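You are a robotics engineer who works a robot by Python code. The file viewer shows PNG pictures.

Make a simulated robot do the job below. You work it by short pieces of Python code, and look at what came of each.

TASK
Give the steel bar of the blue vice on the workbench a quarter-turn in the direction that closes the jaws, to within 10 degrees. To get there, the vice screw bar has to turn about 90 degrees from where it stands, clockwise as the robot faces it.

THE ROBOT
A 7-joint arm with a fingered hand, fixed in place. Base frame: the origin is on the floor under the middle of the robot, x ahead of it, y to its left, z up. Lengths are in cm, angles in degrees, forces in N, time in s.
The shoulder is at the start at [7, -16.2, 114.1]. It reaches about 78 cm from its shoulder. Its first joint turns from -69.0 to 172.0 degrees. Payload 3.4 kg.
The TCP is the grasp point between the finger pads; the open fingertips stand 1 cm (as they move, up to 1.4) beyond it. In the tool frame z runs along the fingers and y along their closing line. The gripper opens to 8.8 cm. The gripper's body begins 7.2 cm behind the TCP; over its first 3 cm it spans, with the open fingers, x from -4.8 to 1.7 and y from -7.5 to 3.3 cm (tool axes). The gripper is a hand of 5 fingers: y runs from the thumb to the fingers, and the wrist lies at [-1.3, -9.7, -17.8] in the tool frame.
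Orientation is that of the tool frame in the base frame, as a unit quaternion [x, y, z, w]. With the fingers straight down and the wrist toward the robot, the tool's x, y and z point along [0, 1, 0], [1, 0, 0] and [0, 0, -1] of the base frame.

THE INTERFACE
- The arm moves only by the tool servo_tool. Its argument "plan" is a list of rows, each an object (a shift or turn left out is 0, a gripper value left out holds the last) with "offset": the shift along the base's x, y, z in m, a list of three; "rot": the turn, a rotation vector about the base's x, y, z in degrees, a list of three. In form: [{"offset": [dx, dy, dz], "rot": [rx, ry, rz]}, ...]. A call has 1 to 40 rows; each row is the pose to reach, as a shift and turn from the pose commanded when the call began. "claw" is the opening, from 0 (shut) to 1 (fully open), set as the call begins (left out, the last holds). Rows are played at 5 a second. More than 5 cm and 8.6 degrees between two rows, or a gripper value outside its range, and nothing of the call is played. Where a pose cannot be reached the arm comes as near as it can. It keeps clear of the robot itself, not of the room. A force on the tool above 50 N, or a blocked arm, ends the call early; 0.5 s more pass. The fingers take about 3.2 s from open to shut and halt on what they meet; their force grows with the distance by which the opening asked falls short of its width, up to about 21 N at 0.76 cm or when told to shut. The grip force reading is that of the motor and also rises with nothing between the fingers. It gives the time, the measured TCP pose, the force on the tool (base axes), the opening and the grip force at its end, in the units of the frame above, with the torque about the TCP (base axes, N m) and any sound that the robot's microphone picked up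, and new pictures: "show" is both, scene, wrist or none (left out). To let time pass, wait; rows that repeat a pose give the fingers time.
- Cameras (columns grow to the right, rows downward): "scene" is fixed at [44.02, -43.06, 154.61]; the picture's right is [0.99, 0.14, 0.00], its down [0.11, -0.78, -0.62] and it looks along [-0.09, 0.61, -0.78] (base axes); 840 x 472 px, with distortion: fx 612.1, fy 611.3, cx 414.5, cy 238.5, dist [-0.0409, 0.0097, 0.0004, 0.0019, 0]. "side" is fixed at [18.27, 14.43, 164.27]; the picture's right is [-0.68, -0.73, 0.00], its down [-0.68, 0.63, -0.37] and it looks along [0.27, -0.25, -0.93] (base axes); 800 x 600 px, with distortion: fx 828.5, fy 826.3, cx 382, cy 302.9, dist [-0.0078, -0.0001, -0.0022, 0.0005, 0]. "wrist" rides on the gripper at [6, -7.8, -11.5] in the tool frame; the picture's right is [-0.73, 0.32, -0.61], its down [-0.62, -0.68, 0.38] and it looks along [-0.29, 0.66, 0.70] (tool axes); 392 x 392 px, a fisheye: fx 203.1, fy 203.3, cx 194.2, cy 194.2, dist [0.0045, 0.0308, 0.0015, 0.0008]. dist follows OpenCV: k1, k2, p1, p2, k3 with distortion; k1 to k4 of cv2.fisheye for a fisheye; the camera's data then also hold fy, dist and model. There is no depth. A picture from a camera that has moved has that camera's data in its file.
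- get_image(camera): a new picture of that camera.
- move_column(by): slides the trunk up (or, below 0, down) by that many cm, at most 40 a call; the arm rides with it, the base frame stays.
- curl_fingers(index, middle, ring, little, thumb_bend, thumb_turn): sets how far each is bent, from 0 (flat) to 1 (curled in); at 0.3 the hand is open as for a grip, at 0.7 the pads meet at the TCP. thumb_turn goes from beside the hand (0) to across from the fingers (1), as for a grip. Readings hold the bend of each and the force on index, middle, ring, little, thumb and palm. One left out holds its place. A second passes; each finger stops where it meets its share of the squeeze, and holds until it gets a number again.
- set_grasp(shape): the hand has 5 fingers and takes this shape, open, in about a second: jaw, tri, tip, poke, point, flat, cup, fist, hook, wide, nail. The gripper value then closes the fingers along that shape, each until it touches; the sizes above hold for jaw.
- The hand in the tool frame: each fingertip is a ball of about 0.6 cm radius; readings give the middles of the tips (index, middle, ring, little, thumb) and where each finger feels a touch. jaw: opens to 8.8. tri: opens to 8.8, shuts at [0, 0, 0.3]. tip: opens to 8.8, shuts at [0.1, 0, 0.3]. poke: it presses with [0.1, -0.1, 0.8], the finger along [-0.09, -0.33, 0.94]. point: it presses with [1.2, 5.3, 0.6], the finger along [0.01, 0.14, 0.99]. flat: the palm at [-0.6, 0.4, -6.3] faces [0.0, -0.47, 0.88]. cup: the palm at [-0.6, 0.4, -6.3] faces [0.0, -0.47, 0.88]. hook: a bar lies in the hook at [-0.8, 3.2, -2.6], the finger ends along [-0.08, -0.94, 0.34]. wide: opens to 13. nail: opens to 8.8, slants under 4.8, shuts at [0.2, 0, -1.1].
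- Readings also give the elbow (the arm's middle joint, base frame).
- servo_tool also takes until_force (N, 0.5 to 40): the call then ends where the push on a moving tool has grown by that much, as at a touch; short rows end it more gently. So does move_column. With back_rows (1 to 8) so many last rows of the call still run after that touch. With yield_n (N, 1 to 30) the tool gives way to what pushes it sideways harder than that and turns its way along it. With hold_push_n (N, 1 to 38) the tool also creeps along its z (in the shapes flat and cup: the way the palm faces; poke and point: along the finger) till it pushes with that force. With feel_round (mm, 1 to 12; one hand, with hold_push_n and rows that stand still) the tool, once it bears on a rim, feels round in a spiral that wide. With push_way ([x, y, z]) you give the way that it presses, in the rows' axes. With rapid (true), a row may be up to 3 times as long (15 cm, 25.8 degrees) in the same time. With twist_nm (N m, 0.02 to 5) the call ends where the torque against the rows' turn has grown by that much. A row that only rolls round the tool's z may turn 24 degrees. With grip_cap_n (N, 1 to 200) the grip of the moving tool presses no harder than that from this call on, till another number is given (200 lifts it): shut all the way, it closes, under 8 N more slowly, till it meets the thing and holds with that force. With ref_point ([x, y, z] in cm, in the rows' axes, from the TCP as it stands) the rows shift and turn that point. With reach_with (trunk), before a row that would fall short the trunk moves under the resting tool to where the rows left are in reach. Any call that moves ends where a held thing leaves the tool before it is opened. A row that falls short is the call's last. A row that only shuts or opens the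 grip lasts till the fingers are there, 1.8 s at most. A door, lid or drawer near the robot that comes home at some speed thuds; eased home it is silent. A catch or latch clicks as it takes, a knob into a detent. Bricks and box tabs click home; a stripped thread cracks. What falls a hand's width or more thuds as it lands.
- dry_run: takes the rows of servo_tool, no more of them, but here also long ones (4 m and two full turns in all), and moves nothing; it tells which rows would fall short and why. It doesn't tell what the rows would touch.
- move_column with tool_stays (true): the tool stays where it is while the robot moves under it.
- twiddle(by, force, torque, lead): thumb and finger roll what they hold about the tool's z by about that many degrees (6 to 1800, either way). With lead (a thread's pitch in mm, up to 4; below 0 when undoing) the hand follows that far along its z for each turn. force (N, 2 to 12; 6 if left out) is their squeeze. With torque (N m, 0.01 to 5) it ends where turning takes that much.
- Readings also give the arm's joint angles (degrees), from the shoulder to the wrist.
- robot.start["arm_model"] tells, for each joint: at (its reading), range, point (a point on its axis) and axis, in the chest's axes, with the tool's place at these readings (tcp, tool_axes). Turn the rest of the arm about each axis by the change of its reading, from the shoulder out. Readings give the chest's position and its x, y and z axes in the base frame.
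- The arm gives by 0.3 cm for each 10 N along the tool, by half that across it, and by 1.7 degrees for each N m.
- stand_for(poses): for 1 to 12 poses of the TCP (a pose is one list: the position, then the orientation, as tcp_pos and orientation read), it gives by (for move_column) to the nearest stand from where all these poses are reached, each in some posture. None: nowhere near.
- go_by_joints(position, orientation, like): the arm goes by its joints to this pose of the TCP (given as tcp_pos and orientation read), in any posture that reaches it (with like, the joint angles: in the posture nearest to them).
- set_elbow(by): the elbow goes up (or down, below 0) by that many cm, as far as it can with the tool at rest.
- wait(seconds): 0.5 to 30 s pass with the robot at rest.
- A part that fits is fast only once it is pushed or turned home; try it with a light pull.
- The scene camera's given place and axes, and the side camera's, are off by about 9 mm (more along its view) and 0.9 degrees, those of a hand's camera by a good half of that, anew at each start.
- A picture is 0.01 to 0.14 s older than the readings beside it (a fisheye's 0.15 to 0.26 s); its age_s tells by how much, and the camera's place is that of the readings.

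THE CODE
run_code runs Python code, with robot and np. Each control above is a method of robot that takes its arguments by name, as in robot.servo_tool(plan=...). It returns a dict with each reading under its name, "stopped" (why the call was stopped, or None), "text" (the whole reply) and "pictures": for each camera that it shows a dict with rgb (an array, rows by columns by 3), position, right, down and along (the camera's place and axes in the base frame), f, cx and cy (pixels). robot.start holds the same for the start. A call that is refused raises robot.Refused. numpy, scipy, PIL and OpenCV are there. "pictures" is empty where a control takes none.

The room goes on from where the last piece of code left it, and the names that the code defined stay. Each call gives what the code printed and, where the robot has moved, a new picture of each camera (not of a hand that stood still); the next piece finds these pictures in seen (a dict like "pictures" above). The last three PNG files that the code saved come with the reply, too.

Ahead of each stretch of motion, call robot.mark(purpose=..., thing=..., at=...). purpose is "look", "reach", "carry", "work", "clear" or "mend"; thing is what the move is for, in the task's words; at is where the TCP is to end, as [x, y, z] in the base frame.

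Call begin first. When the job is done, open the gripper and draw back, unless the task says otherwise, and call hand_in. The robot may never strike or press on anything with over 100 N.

Request:
begin()

```text
The code runs in /workdir/runs/start0.
clock: 0.0
tcp_pos: [54.71, -3.49, 105.18]
orientation: [0.707, 0.707, 0.001, -0.001]
force: [0.1, 0.0, -0.5]
ft_torque: [0.01, 0.02, -0.01]
opening: 8.76
grip_force: 0.1
shape: jaw
bend: [0.3, 0.3, 0.3, 0.3, 0.3, 0.97]
finger forces: [0.0, 0.1, 0.0, 0.0, 0.0, 0.0]
fingertips: [[0.47, 4.97, 0.19], [-0.86, 5.02, 0.31], [-2.25, 5.03, 0.0], [-3.65, 4.86, -1.55], [-0.1, -5.1, 0.07]]
joint angles: [112.8, 28.2, -102.5, 101.6, -106.8, 74.1, -102.8]
elbow: [33.64, -28.38, 124.37]
trunk travel left (down, up): [-62.7, 31.3]
chest position: [0.09, -0.19, 114.09]
chest axes: [[1.0, 0.0, -0.001], [0.0, 1.0, 0.0012], [0.001, -0.0012, 1.0]]
at 0 s; pictures: scene, wrist, side
```

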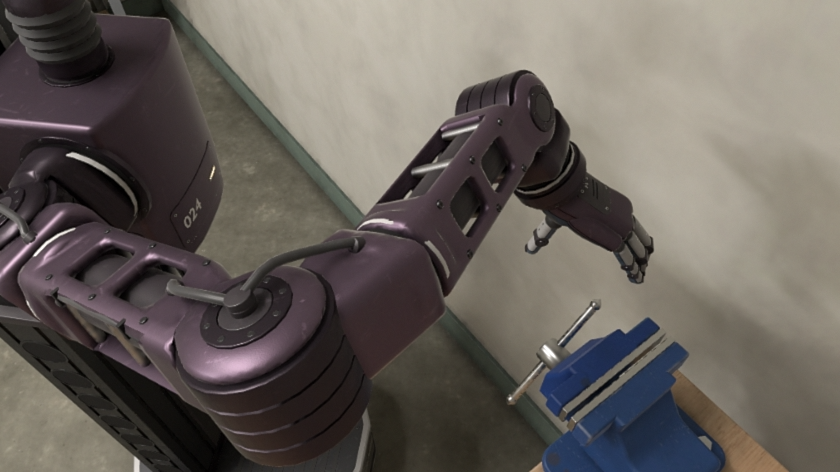

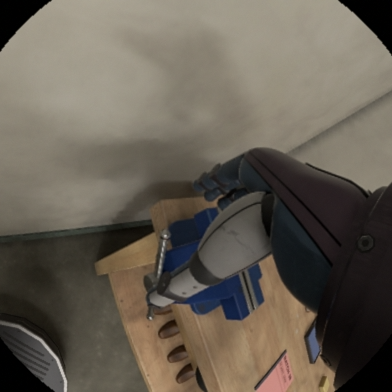

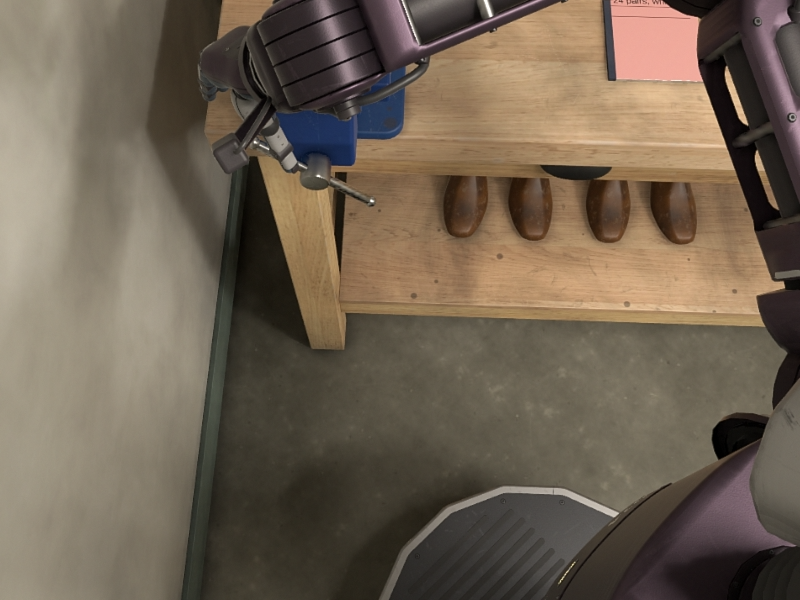

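```python
import cv2, json
from PIL import Image
st=robot.start
print(st.keys())
for k,v in st.items():
    if k not in('pictures','text'): print(k,v)
P=st['pictures']
for c,p in P.items():
    print(c,{k:v for k,v in p.items() if k!='rgb'})
def crop(p,box,s,name):
    im=Image.fromarray(p['rgb']).crop(box); im=im.resize((im.width*s,im.height*s),Image.BICUBIC); im.save(name)
crop(P['scene'],(490,280,730,472),5,'a.png')
crop(P['side'],(200,80,420,230),5,'b.png')
crop(P['wrist'],(120,190,280,340),6,'c.png')
```

```text
dict_keys(['stopped', 'text', 'clock', 'tcp_pos', 'orientation', 'force', 'ft_torque', 'opening', 'grip_force', 'shape', 'bend', 'finger forces', 'fingertips', 'joint angles', 'elbow', 'trunk travel left (down, up)', 'chest position', 'chest axes', 'pictures', 'arm_model'])
stopped None
clock 0.0
tcp_pos [54.71, -3.49, 105.18]
orientation [0.707, 0.707, 0.001, -0.001]
force [0.1, 0.0, -0.5]
ft_torque [0.01, 0.02, -0.01]
opening 8.76
grip_force 0.1
shape jaw
bend [0.3, 0.3, 0.3, 0.3, 0.3, 0.97]
finger forces [0.0, 0.1, 0.0, 0.0, 0.0, 0.0]
fingertips [[0.47, 4.97, 0.19], [-0.86, 5.02, 0.31], [-2.25, 5.03, 0.0], [-3.65, 4.86, -1.55], [-0.1, -5.1, 0.07]]
joint angles [112.8, 28.2, -102.5, 101.6, -106.8, 74.1, -102.8]
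elbow [33.64, -28.38, 124.37]
trunk travel left (down, up) [-62.7, 31.3]
chest position [0.09, -0.19, 114.09]
chest axes [[1.0, 0.0, -0.001], [0.0, 1.0, 0.0012], [0.001, -0.0012, 1.0]]
arm_model {'at': [112.79, 28.21, -102.54, 101.57, -106.76, 74.14, -102.82], 'range': [[-66.0, 170.0], [-23.0, 147.0], [-147.0, 147.0], [2.0, 144.0], [-164.0, 164.0], [-81.0, 81.0], [-172.0, 172.0]], 'point': [[6.89, -9.37, 0.02], [6.89, -16.03, 0.03], [14.41, -20.4, 3.2], [33.43, -28.16, 10.55], [38.8, -21.16, 10.74], [44.77, -4.52, 9.14], [48.08, -4.53, 4.75]], 'axis': [[0.0, -1.0, 0.0012], [0.3882, -0.0011, -0.9216], [0.8121, -0.4722, 0.3427], [-0.2844, 0.1925, 0.9392], [0.3363, 0.9374, -0.0903], [-0.7777, 0.2223, -0.588], [0.6028, -0.0015, -0.7979]], 'slides': [False, False, False, False, False, False, False], 'tcp': [54.48, -3.29, -8.63], 'tool_axes': [[0.0012, 1.0, -0.001], [1.0, -0.0012, 0.0013], [0.0013, -0.001, -1.0]]}
scene {'position': array([ 44.02, -43.06, 154.61]), 'right': array([0.9896, 0.1438, 0.    ]), 'down': array([ 0.1129, -0.7766, -0.6198]), 'along': array([-0.0891,  0.6134, -0.7848]), 'f': 612.1, 'cx': 414.5, 'cy': 238.5, 'fy': 611.3, 'dist': array([-0.0409,  0.0097,  0.0004,  0.0019,  0.    ]), 'model': 'radial', 'age_s': 0.107}
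wrist {'position': array([ 46.83,   2.37, 116.91]), 'right': array([ 0.3224, -0.7277,  0.6054]), 'down': array([-0.682 , -0.6221, -0.3845]), 'along': array([ 0.6564, -0.2889, -0.6969]), 'f': 203.1, 'cx': 194.2, 'cy': 194.2, 'fy': 203.3, 'dist': array([0.0045, 0.0308, 0.0015, 0.0008]), 'model': 'fisheye', 'age_s': 0.2}
side {'position': array([ 18.27,  14.43, 164.27]), 'right': array([-0.6814, -0.7319,  0.    ]), 'down': array([-0.6799,  0.6329, -0.3703]), 'along': array([ 0.271 , -0.2523, -0.9289]), 'f': 828.5, 'cx': 382.0, 'cy': 302.9, 'fy': 826.3, 'dist': array([-0.0078, -0.0001, -0.0022,  0.0005,  0.    ]), 'model': 'radial', 'age_s': 0.105}
at 0 s; pictures: a.png, b.png, c.png
```

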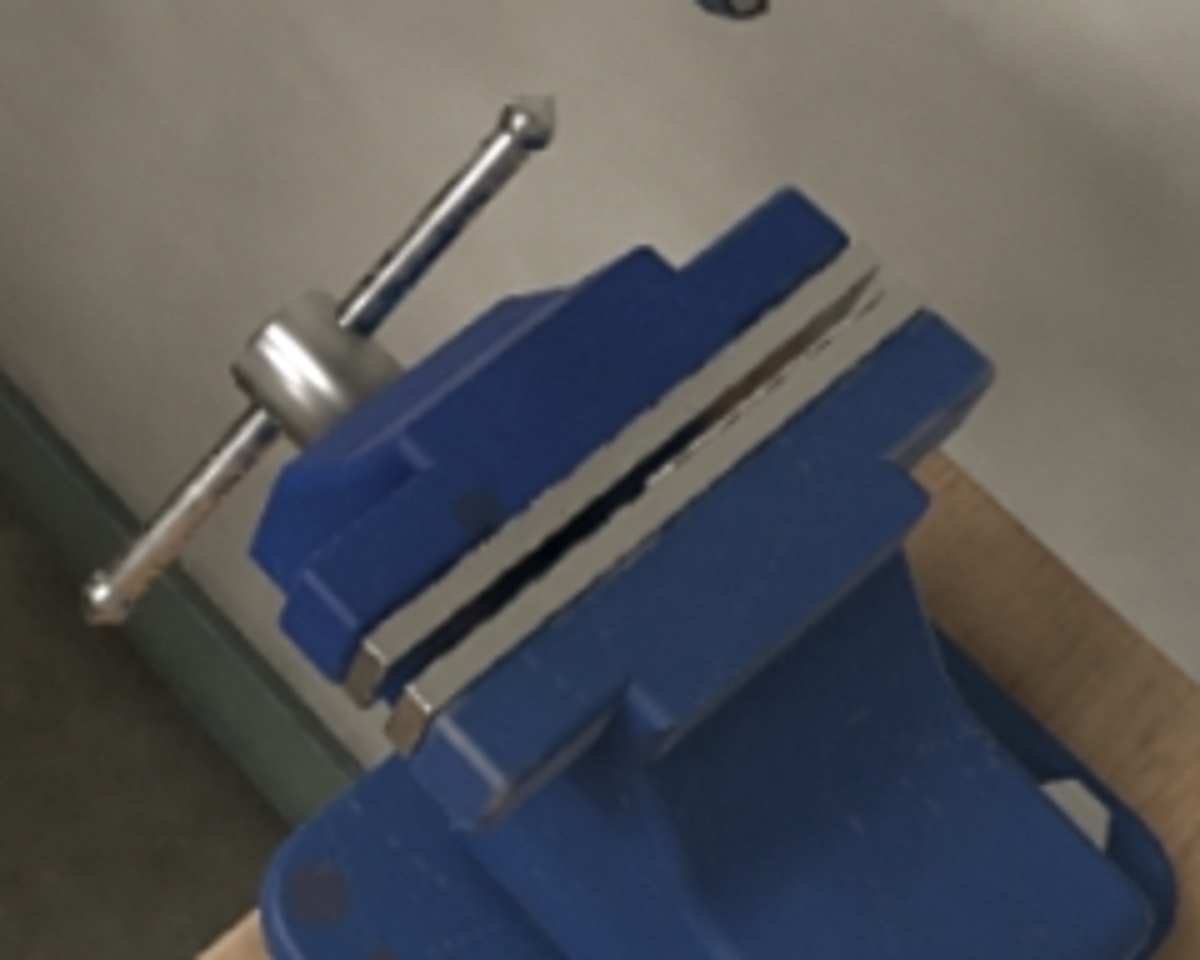

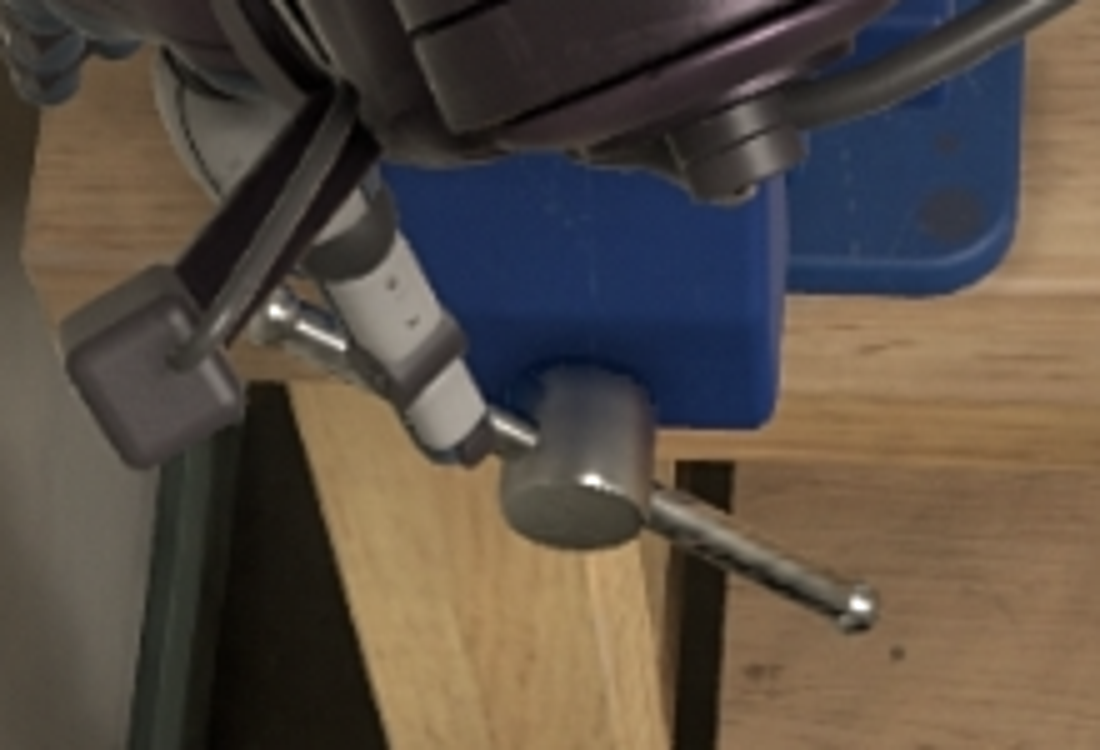

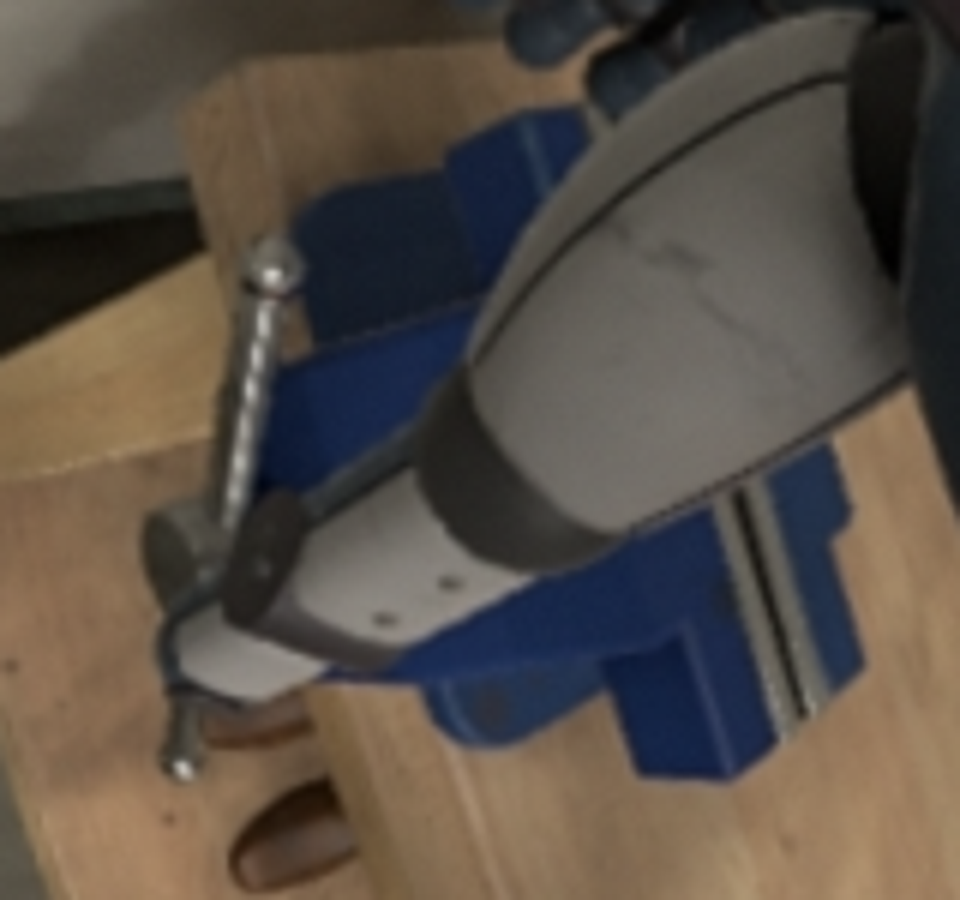

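```python
from scipy.spatial.transform import Rotation as Rot
np.set_printoptions(precision=2,suppress=True)
def K(p): return np.array([[p['f'],0,p['cx']],[0,p.get('fy',p['f']),p['cy']],[0,0,1.]])
def Rc(p): return np.array([p['right'],p['down'],p['along']]).T
def ray(p,uv):
    a=np.array(uv,float).reshape(1,1,2)
    if p['model']=='fisheye': n=cv2.fisheye.undistortPoints(a,K(p),np.array(p['dist'],float))
    else: n=cv2.undistortPoints(a,K(p),np.array(p['dist'],float))
    d=Rc(p)@np.array([n[0,0,0],n[0,0,1],1]); return np.array(p['position'],float),d/np.linalg.norm(d)
def proj(p,X):
    X=np.atleast_2d(X).astype(float); c=(X-p['position'])@Rc(p)
    if p['model']=='fisheye': u,_=cv2.fisheye.projectPoints(c.reshape(-1,1,3),np.zeros(3),np.zeros(3),K(p),np.array(p['dist'],float))
    else: u,_=cv2.projectPoints(c,np.zeros(3),np.zeros(3),K(p),np.array(p['dist'],float))
    return u.reshape(-1,2)
def tri(rs):
    A=np.zeros((3,3));b=np.zeros(3)
    for o,d in rs:
        M=np.eye(3)-np.outer(d,d);A+=M;b+=M@o
    X=np.linalg.solve(A,b)
    return X,[float(np.linalg.norm(np.cross(X-o,d))) for o,d in rs]
sc=lambda u,v:(490+u/5-.5,280+v/5-.5)
sd=lambda u,v:(200+u/5-.5,80+v/5-.5)
wr=lambda u,v:(120+u/6-.5,190+v/6-.5)
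obs={'L':dict(scene=sc(527,123),side=sd(272,315),wrist=wr(272,266)),
     'R':dict(scene=sc(105,598),side=sd(855,608),wrist=wr(181,762))}
res={}
for k,o in obs.items():
    rs={c:ray(P[c],uv) for c,uv in o.items()}
    res[k]=tri(list(rs.values()))[0]
    print(k,tri(list(rs.values())))
    for a,b in(('scene','side'),('scene','wrist'),('side','wrist')): print('  ',a,b,tri([rs[a],rs[b]]))
d=res['L']-res['R'];print(d,np.linalg.norm(d),(res['L']+res['R'])/2,np.degrees(np.arcsin(d[2]/np.linalg.norm(d))),np.degrees(np.arctan2(d[1],d[0])))
print('jaw end',tri([ray(P['scene'],sc(395,667)),ray(P['wrist'],wr(803,718))]))
def onz(p,uv,z):
    o,d=ray(p,uv);return o+d*(z-o[2])/d[2]
a=onz(P['scene'],sc(395,667),95);b=onz(P['scene'],sc(885,268),95);print(a,b,np.degrees(np.arctan2(*(b-a)[1::-1])))
a=onz(P['side'],(343,311),20);b=onz(P['side'],(760,326),20);print(a,b,np.degrees(np.arctan2(*(a-b)[1::-1])))
# hand check
R0=Rot.from_quat(st['orientation']).as_matrix()
tips=np.array(st['fingertips'])@R0.T+st['tcp_pos']
for c in P: print(c,proj(P[c],tips))
```

```text
L (array([57.88, -5.13, 97.67]), [0.5681280956741073, 0.7812095851667696, 0.7339117448553039])
   scene side (array([57.78, -5.59, 98.48]), [0.4513890276634613, 0.4513890276634671])
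   scene wrist (array([58.16, -4.6 , 97.08]), [0.4115060692365747, 0.4115060692365831])
   side wrist (array([65.59, -9.82, 83.61]), [0.5365400150567559, 0.536540015056733])
R (array([ 50.11, -12.64,  87.28]), [0.7519733265062143, 0.8043124837435921, 0.8839710397513028])
   scene side (array([ 50.25, -13.04,  88.07]), [0.5579387605970538, 0.5579387605970619])
   scene wrist (array([ 50.25, -12.18,  86.7 ]), [0.6557857808577044, 0.6557857808576857])
   side wrist (array([ 49.84, -12.89,  86.79]), [0.7514677381549014, 0.7514677381548953])
[ 7.77  7.5  10.39] 14.989300494544725 [53.99 -8.89 92.47] 43.906721978074295 44.01168453447487
jaw end (array([ 54.54, -18.94, 100.05]), [0.4201054734808558, 0.4201054734808448])
[ 55.98 -16.6   95.  ] [66.88 -5.72 95.  ] 44.961761142650445
[ 64.13 -18.31  20.  ] [  9.12 -72.89  20.  ] 44.77551085351379
scene [[623.42 252.52]
 [624.45 263.75]
 [626.32 273.21]
 [629.9  275.62]
 [524.13 244.94]]
wrist [[203.61 185.01]
 [213.14 194.33]
 [225.57 202.19]
 [247.14 206.72]
 [164.07 294.4 ]]
side [[201.01 101.09]
 [213.12  92.76]
 [225.04  81.34]
 [236.03  61.88]
 [282.48 171.47]]
at 0 s; pictures: none, as the robot has not moved
```

```python
n=np.array([1,-1,0])/2**.5; l=np.array([1,1,0])/2**.5; up=np.array([0,0,1.])
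H=np.array([54.0,-8.9,92.5])
def loc(X): X=np.array(X)-H; return np.array([X@n,X@l,X[2]])
for uv in[(198,598),(243,200)]: print('wall',loc(onz(P['side'],uv,0)))
def pose(th,r,back=0,flip=False,tilt=0):
    # th: angle of the gripped arm from straight up, clockwise positive as faced
    Q=Rot.from_rotvec(np.radians(th)*n).as_matrix()
    y=l*(-1 if flip else 1); z=n; x=np.cross(y,z)
    R=Rot.from_rotvec(np.radians(tilt)*l).as_matrix()@np.array([x,y,z]).T
    return H+Q@(up*r-back*R[:,2]),Q@R
def row(p0,R0,p,R): return dict(offset=((np.array(p)-p0)/100).tolist(),rot=Rot.from_matrix(R@R0.T).as_rotvec(degrees=True).tolist())
p0=np.array(st['tcp_pos'])
for flip in(False,True):
  for tilt in(0,20,40):
    ps=[pose(-46,5.3,6,flip,tilt)]+[pose(t,5.3,0,flip,tilt) for t in(-46,-23,0,22,44)]+[pose(44,5.3,7,flip,tilt)]
    r=robot.dry_run(plan=[row(p0,R0,*q) for q in ps])
    print(flip,tilt,np.linalg.norm(row(p0,R0,*ps[0])['rot']),ps[0][1][:,2],r['text'])
print(r.keys())
crop(P['scene'],(500,170,680,310),6,'a.png')
crop(P['side'],(180,30,340,190),6,'b.png')
crop(P['wrist'],(130,130,290,330),5,'c.png')
```

```text
wall [-37.26  25.9  -92.5 ]
wall [ 47.47  25.66 -92.5 ]
False 0 120.71099253994784 [ 0.71 -0.71  0.  ] would fall short: row 3, 4, 5, 6, 7 (row 3: joint 3, 6 at its end (1 is at the shoulder); short by 0.7 cm and 7.0 degrees; another posture of the arm reaches the last pose; with reach_with the robot looks for a place from which the rows are in reach)
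fingertips at the last pose, as now bent (base frame): [[49.2, -3.9, 99.5], [48.6, -4.6, 100.6], [47.7, -5.1, 101.6], [45.9, -4.7, 102.4], [43.9, -9.1, 93.0]]
False 20 104.81991282778242 [ 0.49 -0.84 -0.24] would fall short: row 4, 5, 6, 7 (row 4: joint 3, 6 at its end (1 is at the shoulder); short by 0.4 cm and 4.0 degrees; another posture of the arm reaches the last pose; with reach_with the robot looks for a place from which the rows are in reach)
fingertips at the last pose, as now bent (base frame): [[48.2, -5.2, 101.2], [48.0, -6.2, 102.2], [47.5, -7.1, 103.3], [45.8, -7.3, 104.4], [43.0, -10.6, 94.7]]
False 40 90.03948359116083 [ 0.21 -0.87 -0.45] would fall short: row 1, 2, 5, 6, 7 (row 1: joint 6, 7 at its end (1 is at the shoulder); short by 0.8 cm and 11.0 degrees; the last pose is in reach with the trunk moved by 5.0 cm; with reach_with the robot looks for a place from which the rows are in reach)
fingertips at the last pose, as now bent (base frame): [[47.9, -7.0, 102.8], [48.1, -8.1, 103.6], [48.0, -9.2, 104.5], [46.6, -10.1, 105.8], [42.8, -12.4, 96.2]]
True 0 119.42556415229 [ 0.71 -0.71  0.  ] would fall short: row 1, 2, 3, 4, 5, 6, 7 (row 1: joint 3, 6 at its end (1 is at the shoulder); short by 5.6 cm and 70.0 degrees; no clear posture reaches the last pose from here; it does with the tool turned by [11.0, 11.0, 0.0] degrees about the base axes; with reach_with the robot looks for a place from which the rows are in reach)
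fingertips at the last pose, as now bent (base frame): [[43.7, -9.4, 93.5], [44.4, -8.8, 92.4], [44.9, -7.9, 91.4], [44.5, -6.0, 90.6], [48.9, -4.0, 100.0]]
True 20 120.59749842921089 [ 0.49 -0.84 -0.24] would fall short: row 1, 2, 3, 4, 5, 6, 7 (row 1: joint 3, 6 at its end (1 is at the shoulder); short by 4.4 cm and 65.0 degrees; another posture of the arm reaches the last pose; with reach_with the robot looks for a place from which the rows are in reach)
fingertips at the last pose, as now bent (base frame): [[43.0, -10.9, 95.1], [43.3, -10.0, 94.1], [43.4, -8.9, 93.2], [42.5, -7.1, 92.9], [48.1, -5.5, 101.7]]
True 40 123.72808021027706 [ 0.21 -0.87 -0.45] would fall short: row 1, 2, 3, 4, 5, 6 (row 1: joint 3, 6 at its end (1 is at the shoulder); short by 3.7 cm and 68.0 degrees; another posture of the arm reaches the last pose; with reach_with the robot looks for a place from which the rows are in reach)
fingertips at the last pose, as now bent (base frame): [[43.0, -12.8, 96.5], [42.9, -11.7, 95.6], [42.5, -10.5, 95.0], [41.2, -9.0, 95.2], [47.9, -7.4, 103.2]]
dict_keys(['stopped', 'text', 'would fall short', 'fingertips at the last pose, as now bent (base frame)', 'pictures'])
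at 0 s; pictures: scene, wrist, side, a.png, b.png, c.png
```

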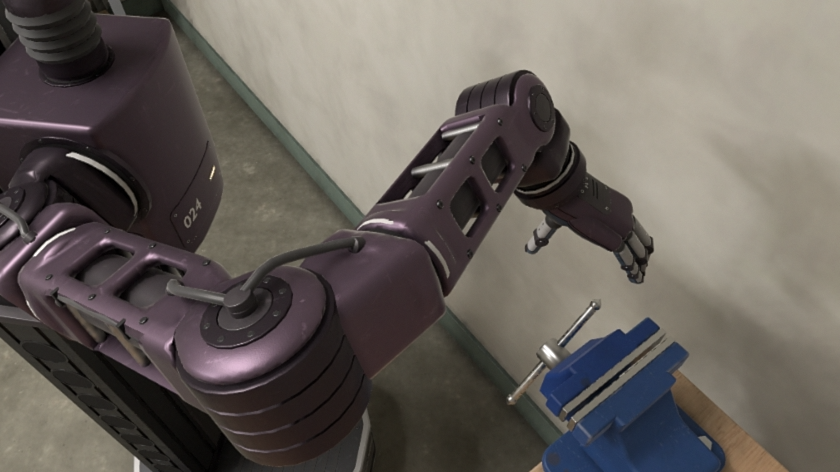

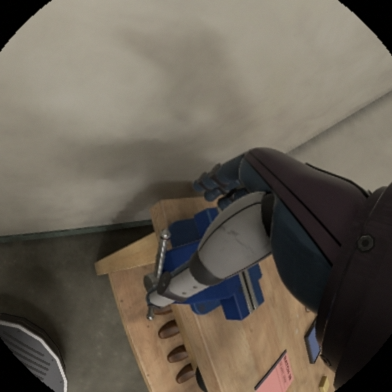

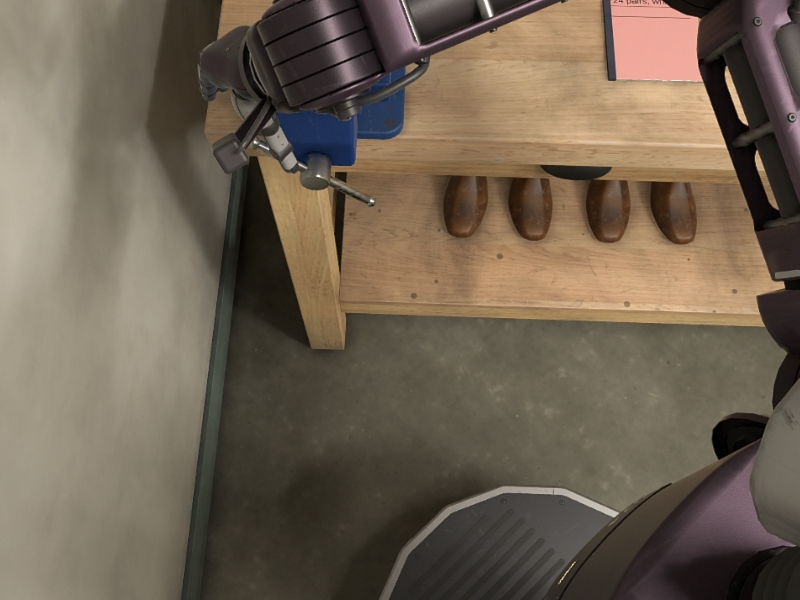

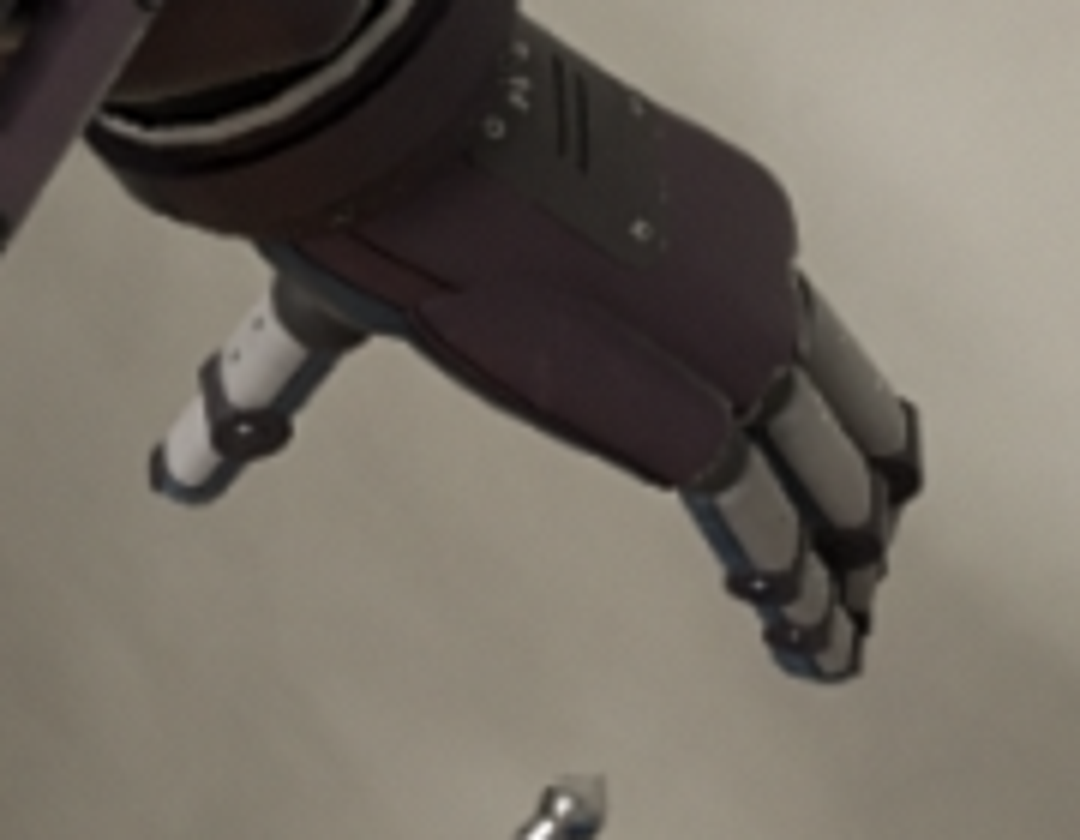

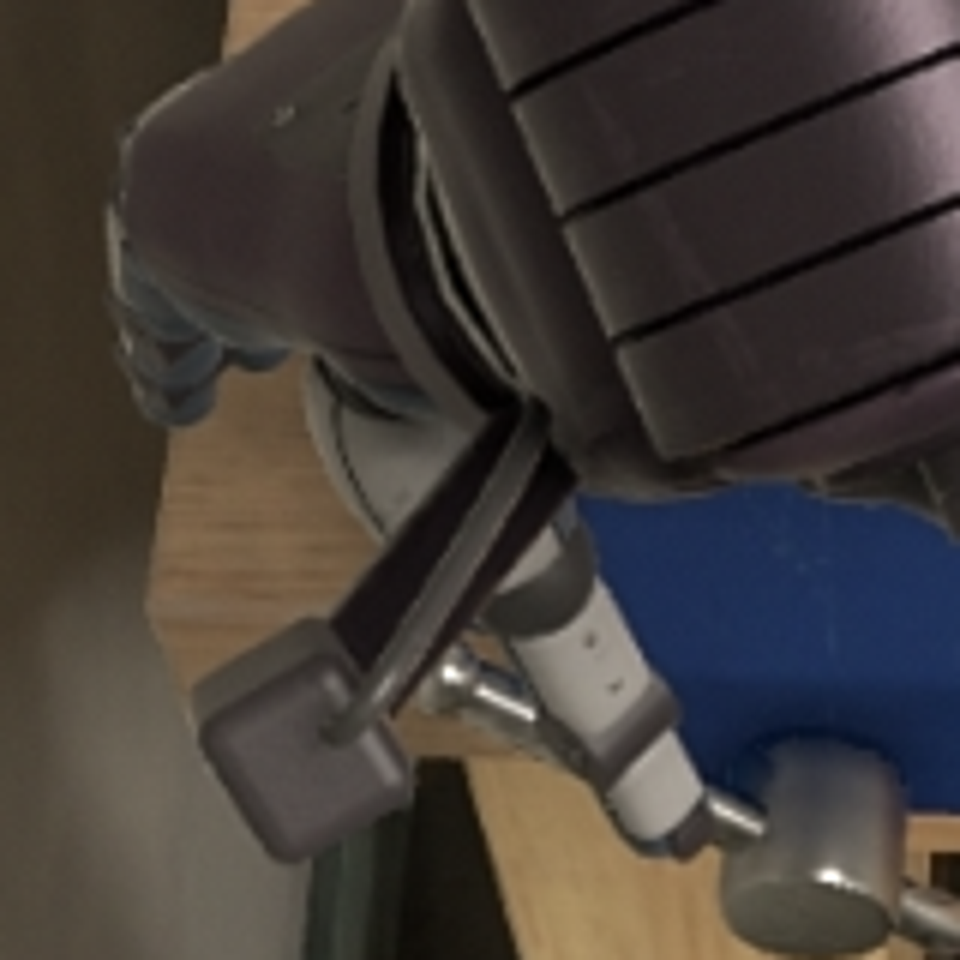

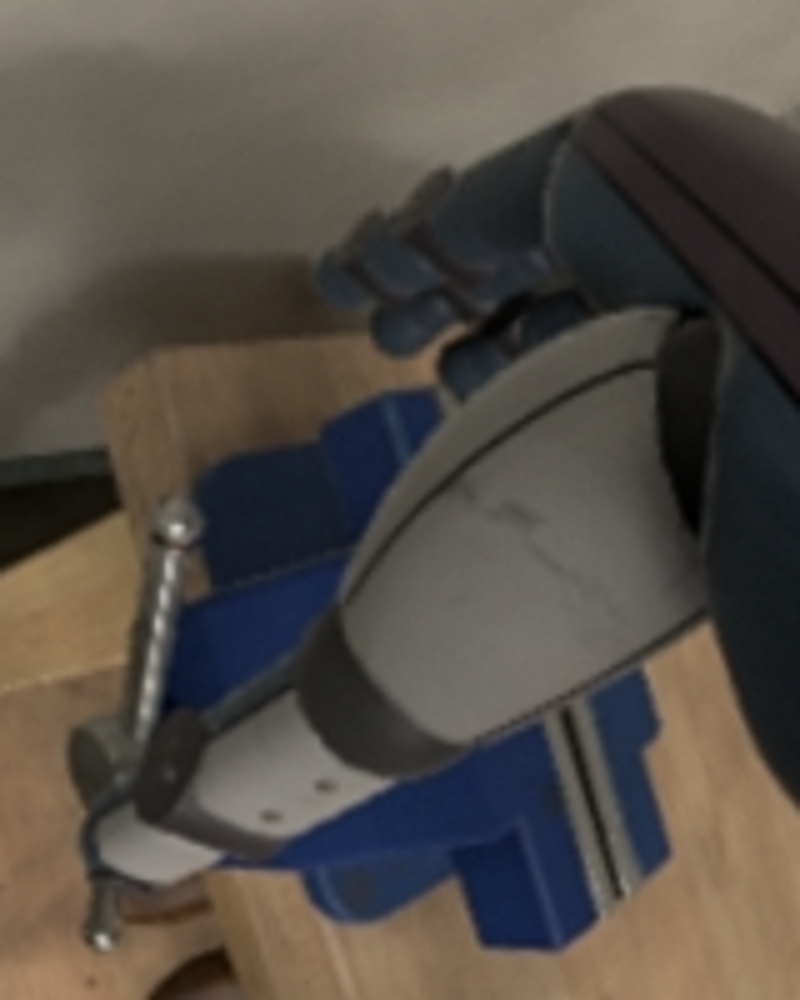

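```python
from scipy.optimize import least_squares
am=st['arm_model']
q0=np.array(am['at']);AP=np.array(am['point']);AX=np.array(am['axis']);AX/=np.linalg.norm(AX,axis=1)[:,None];RG=np.array(am['range'])
CH=np.array(st['chest position']);CR=np.array(st['chest axes']).T
def rotm(a,t):
    k=np.array([[0,-a[2],a[1]],[a[2],0,-a[0]],[-a[1],a[0],0]]);return np.eye(3)+np.sin(t)*k+(1-np.cos(t))*k@k
def fk(q,dz=0):
    R=np.eye(3);t=np.zeros(3);pts=[];axs=[]
    for i in range(7):
        pts.append(R@AP[i]+t);axs.append(R@AX[i])
        Q=rotm(AX[i],np.radians(q[i]-q0[i]))
        t=R@(AP[i]-Q@AP[i])+t;R=R@Q
    o=CH+[0,0,dz]
    return CR@(R@am['tcp']+t)+o,CR@R@np.array(am['tool_axes']).T,np.array(pts)@CR.T+o,np.array(axs)@CR.T
def ik(p,R,q,dz=0,it=40,soft=20):
    q=q.copy()
    for k in range(it):
        pp,RR,pts,axs=fk(q,dz)
        e=np.r_[(p-pp)/30,Rot.from_matrix(R@RR.T).as_rotvec()]
        J=np.r_[np.cross(axs,pp-pts).T/30,axs.T]
        Ji=J.T@np.linalg.inv(J@J.T+1e-4*np.eye(6))
        g=np.maximum(0,RG[:,0]+soft-q)-np.maximum(0,q-RG[:,1]+soft)
        dq=np.degrees(Ji@e)+(np.eye(7)-Ji@J)@g*.5
        m=np.abs(dq).max()
        if m>15:dq*=15/m
        q+=dq
        if m<.05:break
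    return q,np.linalg.norm(e),min((q-RG[:,0]).min(),(RG[:,1]-q).min())
def interp(a,b,N):
    rv=Rot.from_matrix(b[1]@a[1].T).as_rotvec()
    return [(a[0]+(b[0]-a[0])*s,Rot.from_rotvec(rv*s).as_matrix()@a[1]) for s in np.linspace(0,1,N+1)[1:]]
def pose(th,r,back=0,tilt=0,yaw=0):
    Q=Rot.from_rotvec(np.radians(th)*n).as_matrix()
    R=np.array([np.cross(l,n),l,n]).T
    R=rotm(up,np.radians(yaw))@rotm(l,np.radians(tilt))@R
    return H+Q@(up*r-back*R[:,2]),Q@R
for dz in(-20,-10,0,10,20):
  for tilt in(0,15,30):
    for yaw in(0,15,30):
        ps=interp((p0,R0),pose(-46,5.3,5,tilt,yaw),6)+[pose(t,5.3,0,tilt,yaw) for t in np.linspace(-46,44,7)]+[pose(44,5.3,7,tilt,yaw)]
        q=q0.copy();ms=[];qs=[]
        for p,R in ps:
            q,e,m=ik(p,R,q,dz);ms.append(m);qs.append(q)
        print(dz,tilt,yaw,'app %.0f work %.0f'%(min(ms[:6]),min(ms[6:])),qs[6].round(),qs[12].round())
```

```text
-20 0 0 app -12 work -26 [ 148.   -2. -142.  106. -107.   57. -187.] [ 143.  -17. -162.  131. -140.  107.  -56.]
-20 0 15 app -22 work -40 [ 151.    6. -143.  108. -102.   41. -196.] [ 136.  -15. -171.  133. -158.  121.  -54.]
-20 0 30 app -42 work -48 [ 145.   22. -132.  106.  -93.   40. -219.] [  18.   14.  -16.  131. -209.   19. -207.]
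-20 15 0 app -23 work -24 [ 142.    1. -134.   94.  -92.   66. -196.] [ 149.   -6. -161.  138. -155.   98.  -55.]
-20 15 15 app -34 work -40 [ 140.   13. -127.   96.  -89.   62. -209.] [ 118.   39. -131.  140. -204.  100. -115.]
-20 15 30 app -49 work -54 [ 130.   24. -111.   94.  -86.   66. -226.] [  27.   34.  -24.  137. -199.   36. -189.]
-20 30 0 app -30 work -30 [ 137.    1. -131.   80.  -80.   75. -202.] [ 136.   34. -136.  141. -174.   91.  -92.]
-20 30 15 app -41 work -42 [ 134.   10. -121.   81.  -78.   74. -214.] [  53.   47.  -45.  142. -188.   67. -163.]
-20 30 30 app -53 work -56 [ 126.   18. -107.   78.  -77.   79. -228.] [  39.   49.  -31.  138. -181.   40. -176.]
-10 0 0 app 5 work -37 [ 134.   -4. -144.  109. -121.   64. -170.] [ 122.  -22. -168.  125. -137.  118.  -47.]
-10 0 15 app 4 work -51 [ 140.    2. -148.  114. -126.   44. -170.] [ 114.  -18. -176.  124. -154.  132.  -49.]
-10 0 30 app -5 work -93 [ 146.    3. -157.  114. -137.   19. -162.] [  94.   34. -140.  120. -243.  110. -120.]
-10 15 0 app -6 work -32 [ 132.   -2. -139.   99. -104.   64. -179.] [ 127.  -14. -167.  133. -152.  113.  -45.]
-10 15 15 app -15 work -73 [ 135.    7. -138.  103. -101.   52. -190.] [  99.   37. -134.  133. -221.  106. -114.]
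-10 15 30 app -34 work -39 [ 132.   19. -132.  103.  -94.   45. -210.] [   6.   20.  -14.  128. -200.   11. -203.]
-10 30 0 app -15 work -28 [ 129.   -0. -134.   88.  -89.   69. -187.] [ 116.   31. -141.  139. -191.  104.  -89.]
-10 30 15 app -27 work -39 [ 128.   10. -128.   91.  -87.   64. -201.] [  17.   30.  -25.  137. -198.   45. -182.]
-10 30 30 app -42 work -46 [ 120.   20. -114.   89.  -85.   67. -218.] [  13.   37.  -20.  133. -189.   23. -189.]
0 0 0 app 4 work -48 [ 117.   -5. -146.  106. -133.   73. -162.] [ 100.  -16. -169.  111. -146.  129.  -53.]
0 0 15 app 6 work -64 [ 120.    6. -143.  112. -141.   60. -166.] [  94.  -15. -179.  108. -158.  137.  -53.]
0 0 30 app 3 work -72 [ 125.   13. -147.  114. -148.   39. -166.] [  89.  -15. -189.  103. -169.  143.  -54.]
0 15 0 app 7 work -41 [ 118.   -4. -142.   98. -116.   68. -167.] [ 106.  -14. -171.  121. -154.  122.  -44.]
0 15 15 app 2 work -60 [ 123.    3. -142.  104. -118.   52. -173.] [ 100.  -13. -181.  119. -169.  131.  -47.]
0 15 30 app -4 work -42 [ 133.   -2. -158.  105. -119.   19. -169.] [  -3.   11.   -9.  113. -199.  -13. -212.]
0 30 0 app -3 work -42 [ 117.   -2. -138.   89. -101.   67. -175.] [ 111.   -5. -171.  129. -173.  116.  -43.]
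0 30 15 app -14 work -41 [ 118.    7. -134.   93.  -99.   57. -188.] [  -1.   15.  -14.  125. -198.   18. -197.]
0 30 30 app -32 work -35 [ 116.   16. -129.   93.  -92.   51. -207.] [  -0.   27.  -16.  120. -191.    2. -199.]
10 0 0 app -3 work -56 [  98.   -4. -146.   95. -144.   79. -161.] [  80.  -11. -169.   91. -157.  130.  -60.]
10 0 15 app 4 work -62 [ 102.    6. -144.  104. -153.   65. -163.] [  75.  -11. -178.   86. -169.  134.  -62.]
10 0 30 app 6 work -65 [ 104.   16. -143.  107. -160.   48. -167.] [  71.   -9. -187.   79. -180.  138.  -64.]
10 15 0 app 6 work -52 [ 100.   -4. -143.   90. -129.   72. -163.] [  86.  -10. -172.  103. -162.  124.  -49.]
10 15 15 app 8 work -60 [ 104.    4. -141.   98. -133.   58. -168.] [  81.  -10. -181.   99. -174.  130.  -52.]
10 15 30 app 3 work -49 [ 111.    7. -148.  100. -135.   35. -168.] [  -5.    6.   -7.   92. -196.  -35. -220.]
10 30 0 app 4 work -48 [ 101.   -3. -139.   82. -113.   67. -169.] [  92.   -7. -175.  112. -174.  118.  -42.]
10 30 15 app -4 work -57 [ 105.    4. -138.   88. -111.   54. -178.] [  87.   -3. -180.  107. -192.  123.  -52.]
10 30 30 app -19 work -36 [ 108.    9. -140.   90. -102.   39. -195.] [  -4.   19.  -15.  101. -191.  -19. -207.]
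20 0 0 app -2 work -48 [  79.   -5. -147.   77. -153.   76. -163.] [  58.   -8. -166.   60. -172.  121.  -69.]
20 0 15 app 1 work -49 [  84.    4. -145.   88. -163.   64. -161.] [  53.   -6. -174.   51. -183.  121.  -69.]
20 0 30 app -6 work -46 [  87.   15. -141.   93. -172.   48. -165.] [  45.   -3. -179.   34. -193.  119.  -69.]
20 15 0 app 4 work -48 [  81.   -4. -141.   73. -140.   72. -165.] [  67.   -6. -170.   77. -173.  118.  -57.]
20 15 15 app 8 work -52 [  87.    4. -140.   84. -144.   58. -167.] [  62.   -5. -178.   70. -184.  121.  -59.]
20 15 30 app 5 work -53 [  93.    8. -145.   89. -147.   39. -167.] [  57.   -2. -184.   60. -195.  122.  -62.]
20 30 0 app 4 work -46 [  83.   -4. -137.   67. -124.   67. -169.] [  73.   -3. -173.   89. -180.  113.  -46.]
20 30 15 app 0 work -51 [  89.    1. -139.   76. -122.   52. -175.] [  69.   -2. -180.   82. -192.  117.  -51.]
20 30 30 app -8 work -44 [  95.    4. -147.   79. -111.   32. -186.] [  -0.   15.  -17.   74. -186.  -41. -216.]
at 0 s; pictures: none, as the robot has not moved
```

```python
out=[]
for dz in(-30,-15,0,15):
  for tilt in(-15,0,15,30,45,60):
    for yaw in(-60,-45,-30,-15):
        ps=interp((p0,R0),pose(-46,5.3,5,tilt,yaw),4)+[pose(t,5.3,0,tilt,yaw) for t in np.linspace(-46,44,5)]+[pose(44,5.3,5,tilt,yaw)]
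        q=q0.copy();ms=[];qs=[]
        for p,R in ps:
            q,e,m=ik(p,R,q,dz,it=20);ms.append(m);qs.append(q)
        out.append((min(ms[4:]),min(ms[:4]),dz,tilt,yaw,qs[4].round(),qs[8].round()))
out.sort(key=lambda a:-a[0])
for o in out[:25]:print('%.0f %.0f'%o[:2],*o[2:])
```

```text
-6 -10 -15 15 -30 [ 128.  -18. -145.   81.  -97.   87. -177.] [ 148.  -10. -151.  124. -119.   82.  -61.]
-8 -13 -15 30 -30 [ 126.  -16. -142.   70.  -88.   89. -179.] [ 149.    4. -148.  131. -131.   78.  -57.]
-9 -8 -15 0 -30 [ 129.  -20. -149.   91. -107.   86. -175.] [ 143.  -19. -153.  116. -109.   90.  -68.]
-11 -8 -15 15 -15 [ 135.  -10. -141.   91.  -97.   75. -180.] [ 145.  -12. -157.  132. -135.   92.  -52.]
-11 -18 -15 45 -30 [ 124.  -14. -139.   59.  -80.   92. -180.] [ 143.   26. -139.  135. -144.   78.  -65.]
-12 -13 0 30 -30 [ 105.  -16. -144.   66. -101.   90. -166.] [ 122.   -7. -157.  126. -140.   93.  -37.]
-13 -12 0 45 -30 [ 106.  -14. -140.   60.  -92.   88. -165.] [ 118.   17. -149.  132. -163.   94.  -47.]
-13 -15 -15 30 -15 [ 132.   -9. -138.   79.  -86.   79. -185.] [ 144.    8. -151.  137. -152.   90.  -58.]
-13 -15 15 45 -45 [  68.  -24. -131.   14. -124.   94. -168.] [  95.   10. -150.  112. -159.   91.  -35.]
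-15 -15 0 15 -30 [ 104.  -18. -147.   73. -110.   93. -166.] [ 119.  -16. -158.  118. -125.   96.  -45.]
-16 -21 0 60 -45 [  99.  -17. -138.   41.  -89.   97. -159.] [ 113.   35. -136.  133. -164.   82.  -50.]
-16 -21 -15 45 -15 [ 128.   -7. -135.   67.  -76.   84. -188.] [ 133.   38. -134.  140. -164.   82.  -80.]
-17 -0 -15 0 -15 [ 137.  -12. -145.  101. -110.   74. -174.] [ 140.  -22. -159.  124. -123.   98.  -57.]
-18 -10 -15 -15 -30 [ 130.  -21. -153.  100. -118.   87. -172.] [ 136.  -25. -158.  107. -104.   99.  -77.]
-18 -13 0 60 -30 [ 106.  -11. -138.   54.  -83.   87. -165.] [ 103.   44. -129.  134. -182.   81.  -67.]
-18 -30 -15 60 -15 [ 124.   -7. -133.   53.  -68.   90. -190.] [ 117.   57. -113.  138. -164.   65.  -95.]
-18 -22 -15 0 -45 [ 119.  -24. -154.   77. -107.   99. -178.] [ 143.  -16. -151.  106.  -96.   87.  -81.]
-19 -16 -30 -15 -30 [ 151.  -16. -149.   98. -111.   75. -191.] [ 156.  -16. -151.  105. -106.   92. -100.]
-19 -24 -15 15 -45 [ 118.  -22. -149.   66. -100.  100. -178.] [ 148.   -8. -148.  114. -102.   78.  -72.]
-19 -22 0 45 -45 [  95.  -19. -140.   42.  -99.  100. -165.] [ 123.   13. -147.  128. -145.   85.  -41.]
-21 -26 -15 30 -45 [ 117.  -21. -145.   56.  -93.  102. -177.] [ 150.    4. -144.  122. -112.   74.  -65.]
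-21 -16 -30 -15 -15 [ 156.   -7. -145.  104. -113.   63. -193.] [ 157.  -16. -154.  116. -120.   95.  -86.]
-21 -19 -30 -15 -45 [ 143.  -22. -154.   89. -110.   87. -193.] [ 153.  -16. -151.   91.  -93.   93. -114.]
-21 -18 0 0 -30 [ 102.  -19. -151.   80. -120.   96. -167.] [ 113.  -21. -160.  107. -115.  102.  -55.]
-21 -7 15 45 -30 [  76.  -17. -134.   34. -113.   86. -168.] [  92.    9. -156.  112. -173.   98.  -38.]
at 0 s; pictures: none, as the robot has not moved
```

```python
def ori(roll,tilt,yaw):
    return rotm(n,np.radians(roll))@rotm(up,np.radians(yaw))@rotm(l,np.radians(tilt))@np.array([np.cross(l,n),l,n]).T
def arm(th,r): return H+rotm(n,np.radians(th))@up*r
for dz in(0,-10):
  for roll in(-30,-15,0,15):
    for tilt in(0,15,30,45):
        s=''
        for yaw in(-20,-10,0,10,20,30):
            q=np.array([118,-4,-142,98,-116,68,-167.])
            for pp in interp((arm(-46,5.3),ori(-46,15,0)),(arm(44,5.3),ori(roll,tilt,yaw)),3): q,e,m=ik(*pp,q,dz,it=20)
            s+='%5.0f'%m
        print(dz,roll,tilt,s)

# bundle adjustment
def adj(p,x):
    d=dict(p);R=Rc(p);d['position']=np.array(p['position'])+R@x[:3]
    R=R@Rot.from_rotvec(np.radians(x[3:6])).as_matrix();d['right'],d['down'],d['along']=R.T;return d
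known=[(P['scene'],'scene',tips[4],(530.7,248.5)),(P['scene'],'scene',tips[3],(637.5,278.7)),
 (P['side'],'side',tips[0],(209.2,94.8)),(P['side'],'side',tips[4],(290.3,166.2)),
 (P['wrist'],'wrist',tips[0],(198.1,185.5)),(P['wrist'],'wrist',tips[1],(209.5,195.1)),(P['wrist'],'wrist',tips[2],(223.5,203.5)),(P['wrist'],'wrist',tips[4],(155,298))]
ballobs=[(P[c],c,1 if k=='L' else -1,uv) for k,o in obs.items() for c,uv in o.items()]
CI={'scene':0,'side':6,'wrist':12}
def resid(x):
    r=[x[0:3]/[.45,.45,.8],x[3:6]/.55,x[6:9]/[.45,.45,.8],x[9:12]/.55,x[12:15]/[.27,.27,.45],x[15:18]/.33]
    for p,c,X,uv in known:r.append((proj(adj(p,x[CI[c]:CI[c]+6]),X)[0]-uv)/1.3)
    Hh=x[18:21];az=np.radians(x[21]);nn=np.array([np.cos(az),np.sin(az),0]);u=rotm(nn,np.radians(x[22]))@up*x[23]
    for p,c,s,uv in ballobs:r.append((proj(adj(p,x[CI[c]:CI[c]+6]),Hh+s*u)[0]-uv)/.7)
    r.append([(x[21]+45.1)/.7])
    return np.concatenate(r)
x0=np.r_[np.zeros(18),H,-45,-46,7.5]
S=least_squares(resid,x0);xb=S.x;print(xb,S.cost,S.fun[18:]);print(np.sqrt(np.diag(np.linalg.inv(S.jac.T@S.jac)))[18:])
```

```text
0 -30 0   -13  -10   -8   -6   -9  -12
0 -30 15    -4   -2    2    5   11    6
0 -30 30     2    5   10   13    9    2
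0 -30 45     7   11   15    8   -4  -22
0 -15 0   -16  -17  -16  -15  -29  -35
0 -15 15    -5   -4   -5   -2   -9  -12
0 -15 30     1    4    6   11   11   10
0 -15 45     9   11   15   20   14    5
0 0 0   -20  -24  -25  -27  -48  -58
0 0 15    -9  -11  -13  -19  -31  -32
0 0 30    -1   -2   -2   -7  -10   -9
0 0 45     7    8   13   10   11   11
0 15 0   -23  -30  -34  -38  -42  -73
0 15 15   -13  -18  -22  -30  -51  -61
0 15 30    -5  -10  -13  -28  -33  -25
0 15 45     1    2   -8  -11   -7   -4
-10 -30 0    -4   -3    1    6    7    2
-10 -30 15     1    3    8   10    7   -2
-10 -30 30     4    9   12    4   -6  -23
-10 -30 45     9   12    5   -7  -20  -34
-10 -15 0    -7   -6   -6   -6  -11  -15
-10 -15 15    -0    1    4    7    8    8
-10 -15 30     5    9   13   16   12    5
-10 -15 45    11   15   19   11   -2  -21
-10 0 0   -10  -12  -14  -18  -31  -36
-10 0 15    -2   -3   -4   -3  -11  -12
-10 0 30     4    7    8    9    8    8
-10 0 45    12   14   16   15   16    7
-10 15 0   -13  -18  -24  -30  -49  -60
-10 15 15    -5   -7  -14  -20  -33  -33
-10 15 30     1   -0   -2   -8  -10   -9
-10 15 45     9   10    9    9   10   11
[ -0.23  -0.13   0.06   0.19  -0.4    0.08  -0.05   0.05   0.17  -0.33
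  -0.55  -0.13   0.39  -0.03   0.5    0.01   0.12  -0.25  53.8   -8.51
  92.84 -45.23 -45.29   7.48] 5.805832191386354 [ 0.1  -0.31 -0.15  0.11  0.37  0.15  0.63 -0.46  0.73 -0.29 -0.44 -0.27
 -1.34 -0.47  0.68  0.04  0.01 -0.03 -0.52  0.15  0.25  0.58 -0.06  0.09
 -0.12  0.06  0.23 -0.03 -0.19]
[0.09 0.09 0.19 0.46 0.67 0.08]
at 0 s; pictures: none, as the robot has not moved
```

```python
H=xb[18:21].copy()
def A(p,c): return adj(p,xb[CI[c]:CI[c]+6])
PA={c:A(P[c],c) for c in P}
for nm,a,b in(('bottom right',(252,552),(772,428)),('face top right',(283,468),(778,315))):
    X,e=tri([ray(PA['scene'],sc(*a)),ray(PA['side'],sd(*b))]);print(nm,loc(X),e)
def onl(p,uv,v):
    o,d=ray(p,uv);return o+d*(v-(o-H)@l)/(d@l)
def onn(p,uv,v=0):
    o,d=ray(p,uv);return o+d*(v-(o-H)@n)/(d@n)
for w in(3.3,3.6):
    print(w,[loc(onl(PA['scene'],sc(*a),s*w)) for a,s in(((283,468),-1),((500,298),1),((408,440),-1),((645,245),1),((432,468),-1))])
print('jaw end',loc(tri([ray(PA['scene'],sc(395,667)),ray(PA['wrist'],wr(803,718))])[0]))
print('hub front',loc(onl(PA['side'],sd(572,512),0)))
print('px per cm scene',612/np.linalg.norm(arm(-45,7)-PA['scene']['position'])*5)
# little finger and thumb joints in tool frame
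def ontx(p,uv,v):
    o,d=ray(p,uv);x=R0[:,0];return (o+d*(v-(o-p0)@x)/(d@x)-p0)@R0
s6=lambda u,v:(500+u/6-.5,170+v/6-.5)
for a,v in(((712,470),-4.2),((755,585),-4.5),((793,635),-4.3),((828,655),-3.65),((245,430),-.8),((187,474),-.1)):print(ontx(PA['scene'],s6(*a),v))
```

```text
bottom right [ 2.05 -3.54 -1.51] [0.1007472363566702, 0.10074723635665282]
face top right [ 2.06 -3.73  2.79] [0.21729318225093527, 0.21729318225093133]
3.3 [array([ 2.02, -3.3 ,  2.36]), array([1.96, 3.3 , 2.47]), array([ 4.33, -3.3 ,  7.35]), array([4.3 , 3.3 , 7.99]), array([ 5.01, -3.3 ,  7.24])]
3.6 [array([ 2.18, -3.6 ,  2.99]), array([1.83, 3.6 , 1.96]), array([ 4.47, -3.6 ,  7.93]), array([4.18, 3.6 , 7.52]), array([ 5.14, -3.6 ,  7.82])]
jaw end [ 7.59 -6.87  7.66]
hub front [-1.3  -0.    0.64]
px per cm scene 43.9170948125042
[-4.2   1.78 -6.55]
[-4.5   2.98 -4.28]
[-4.3   3.93 -2.87]
[-3.65  4.87 -1.58]
[-0.8  -4.45 -2.08]
[-0.1  -5.11  0.14]
at 0 s; pictures: none, as the robot has not moved
```

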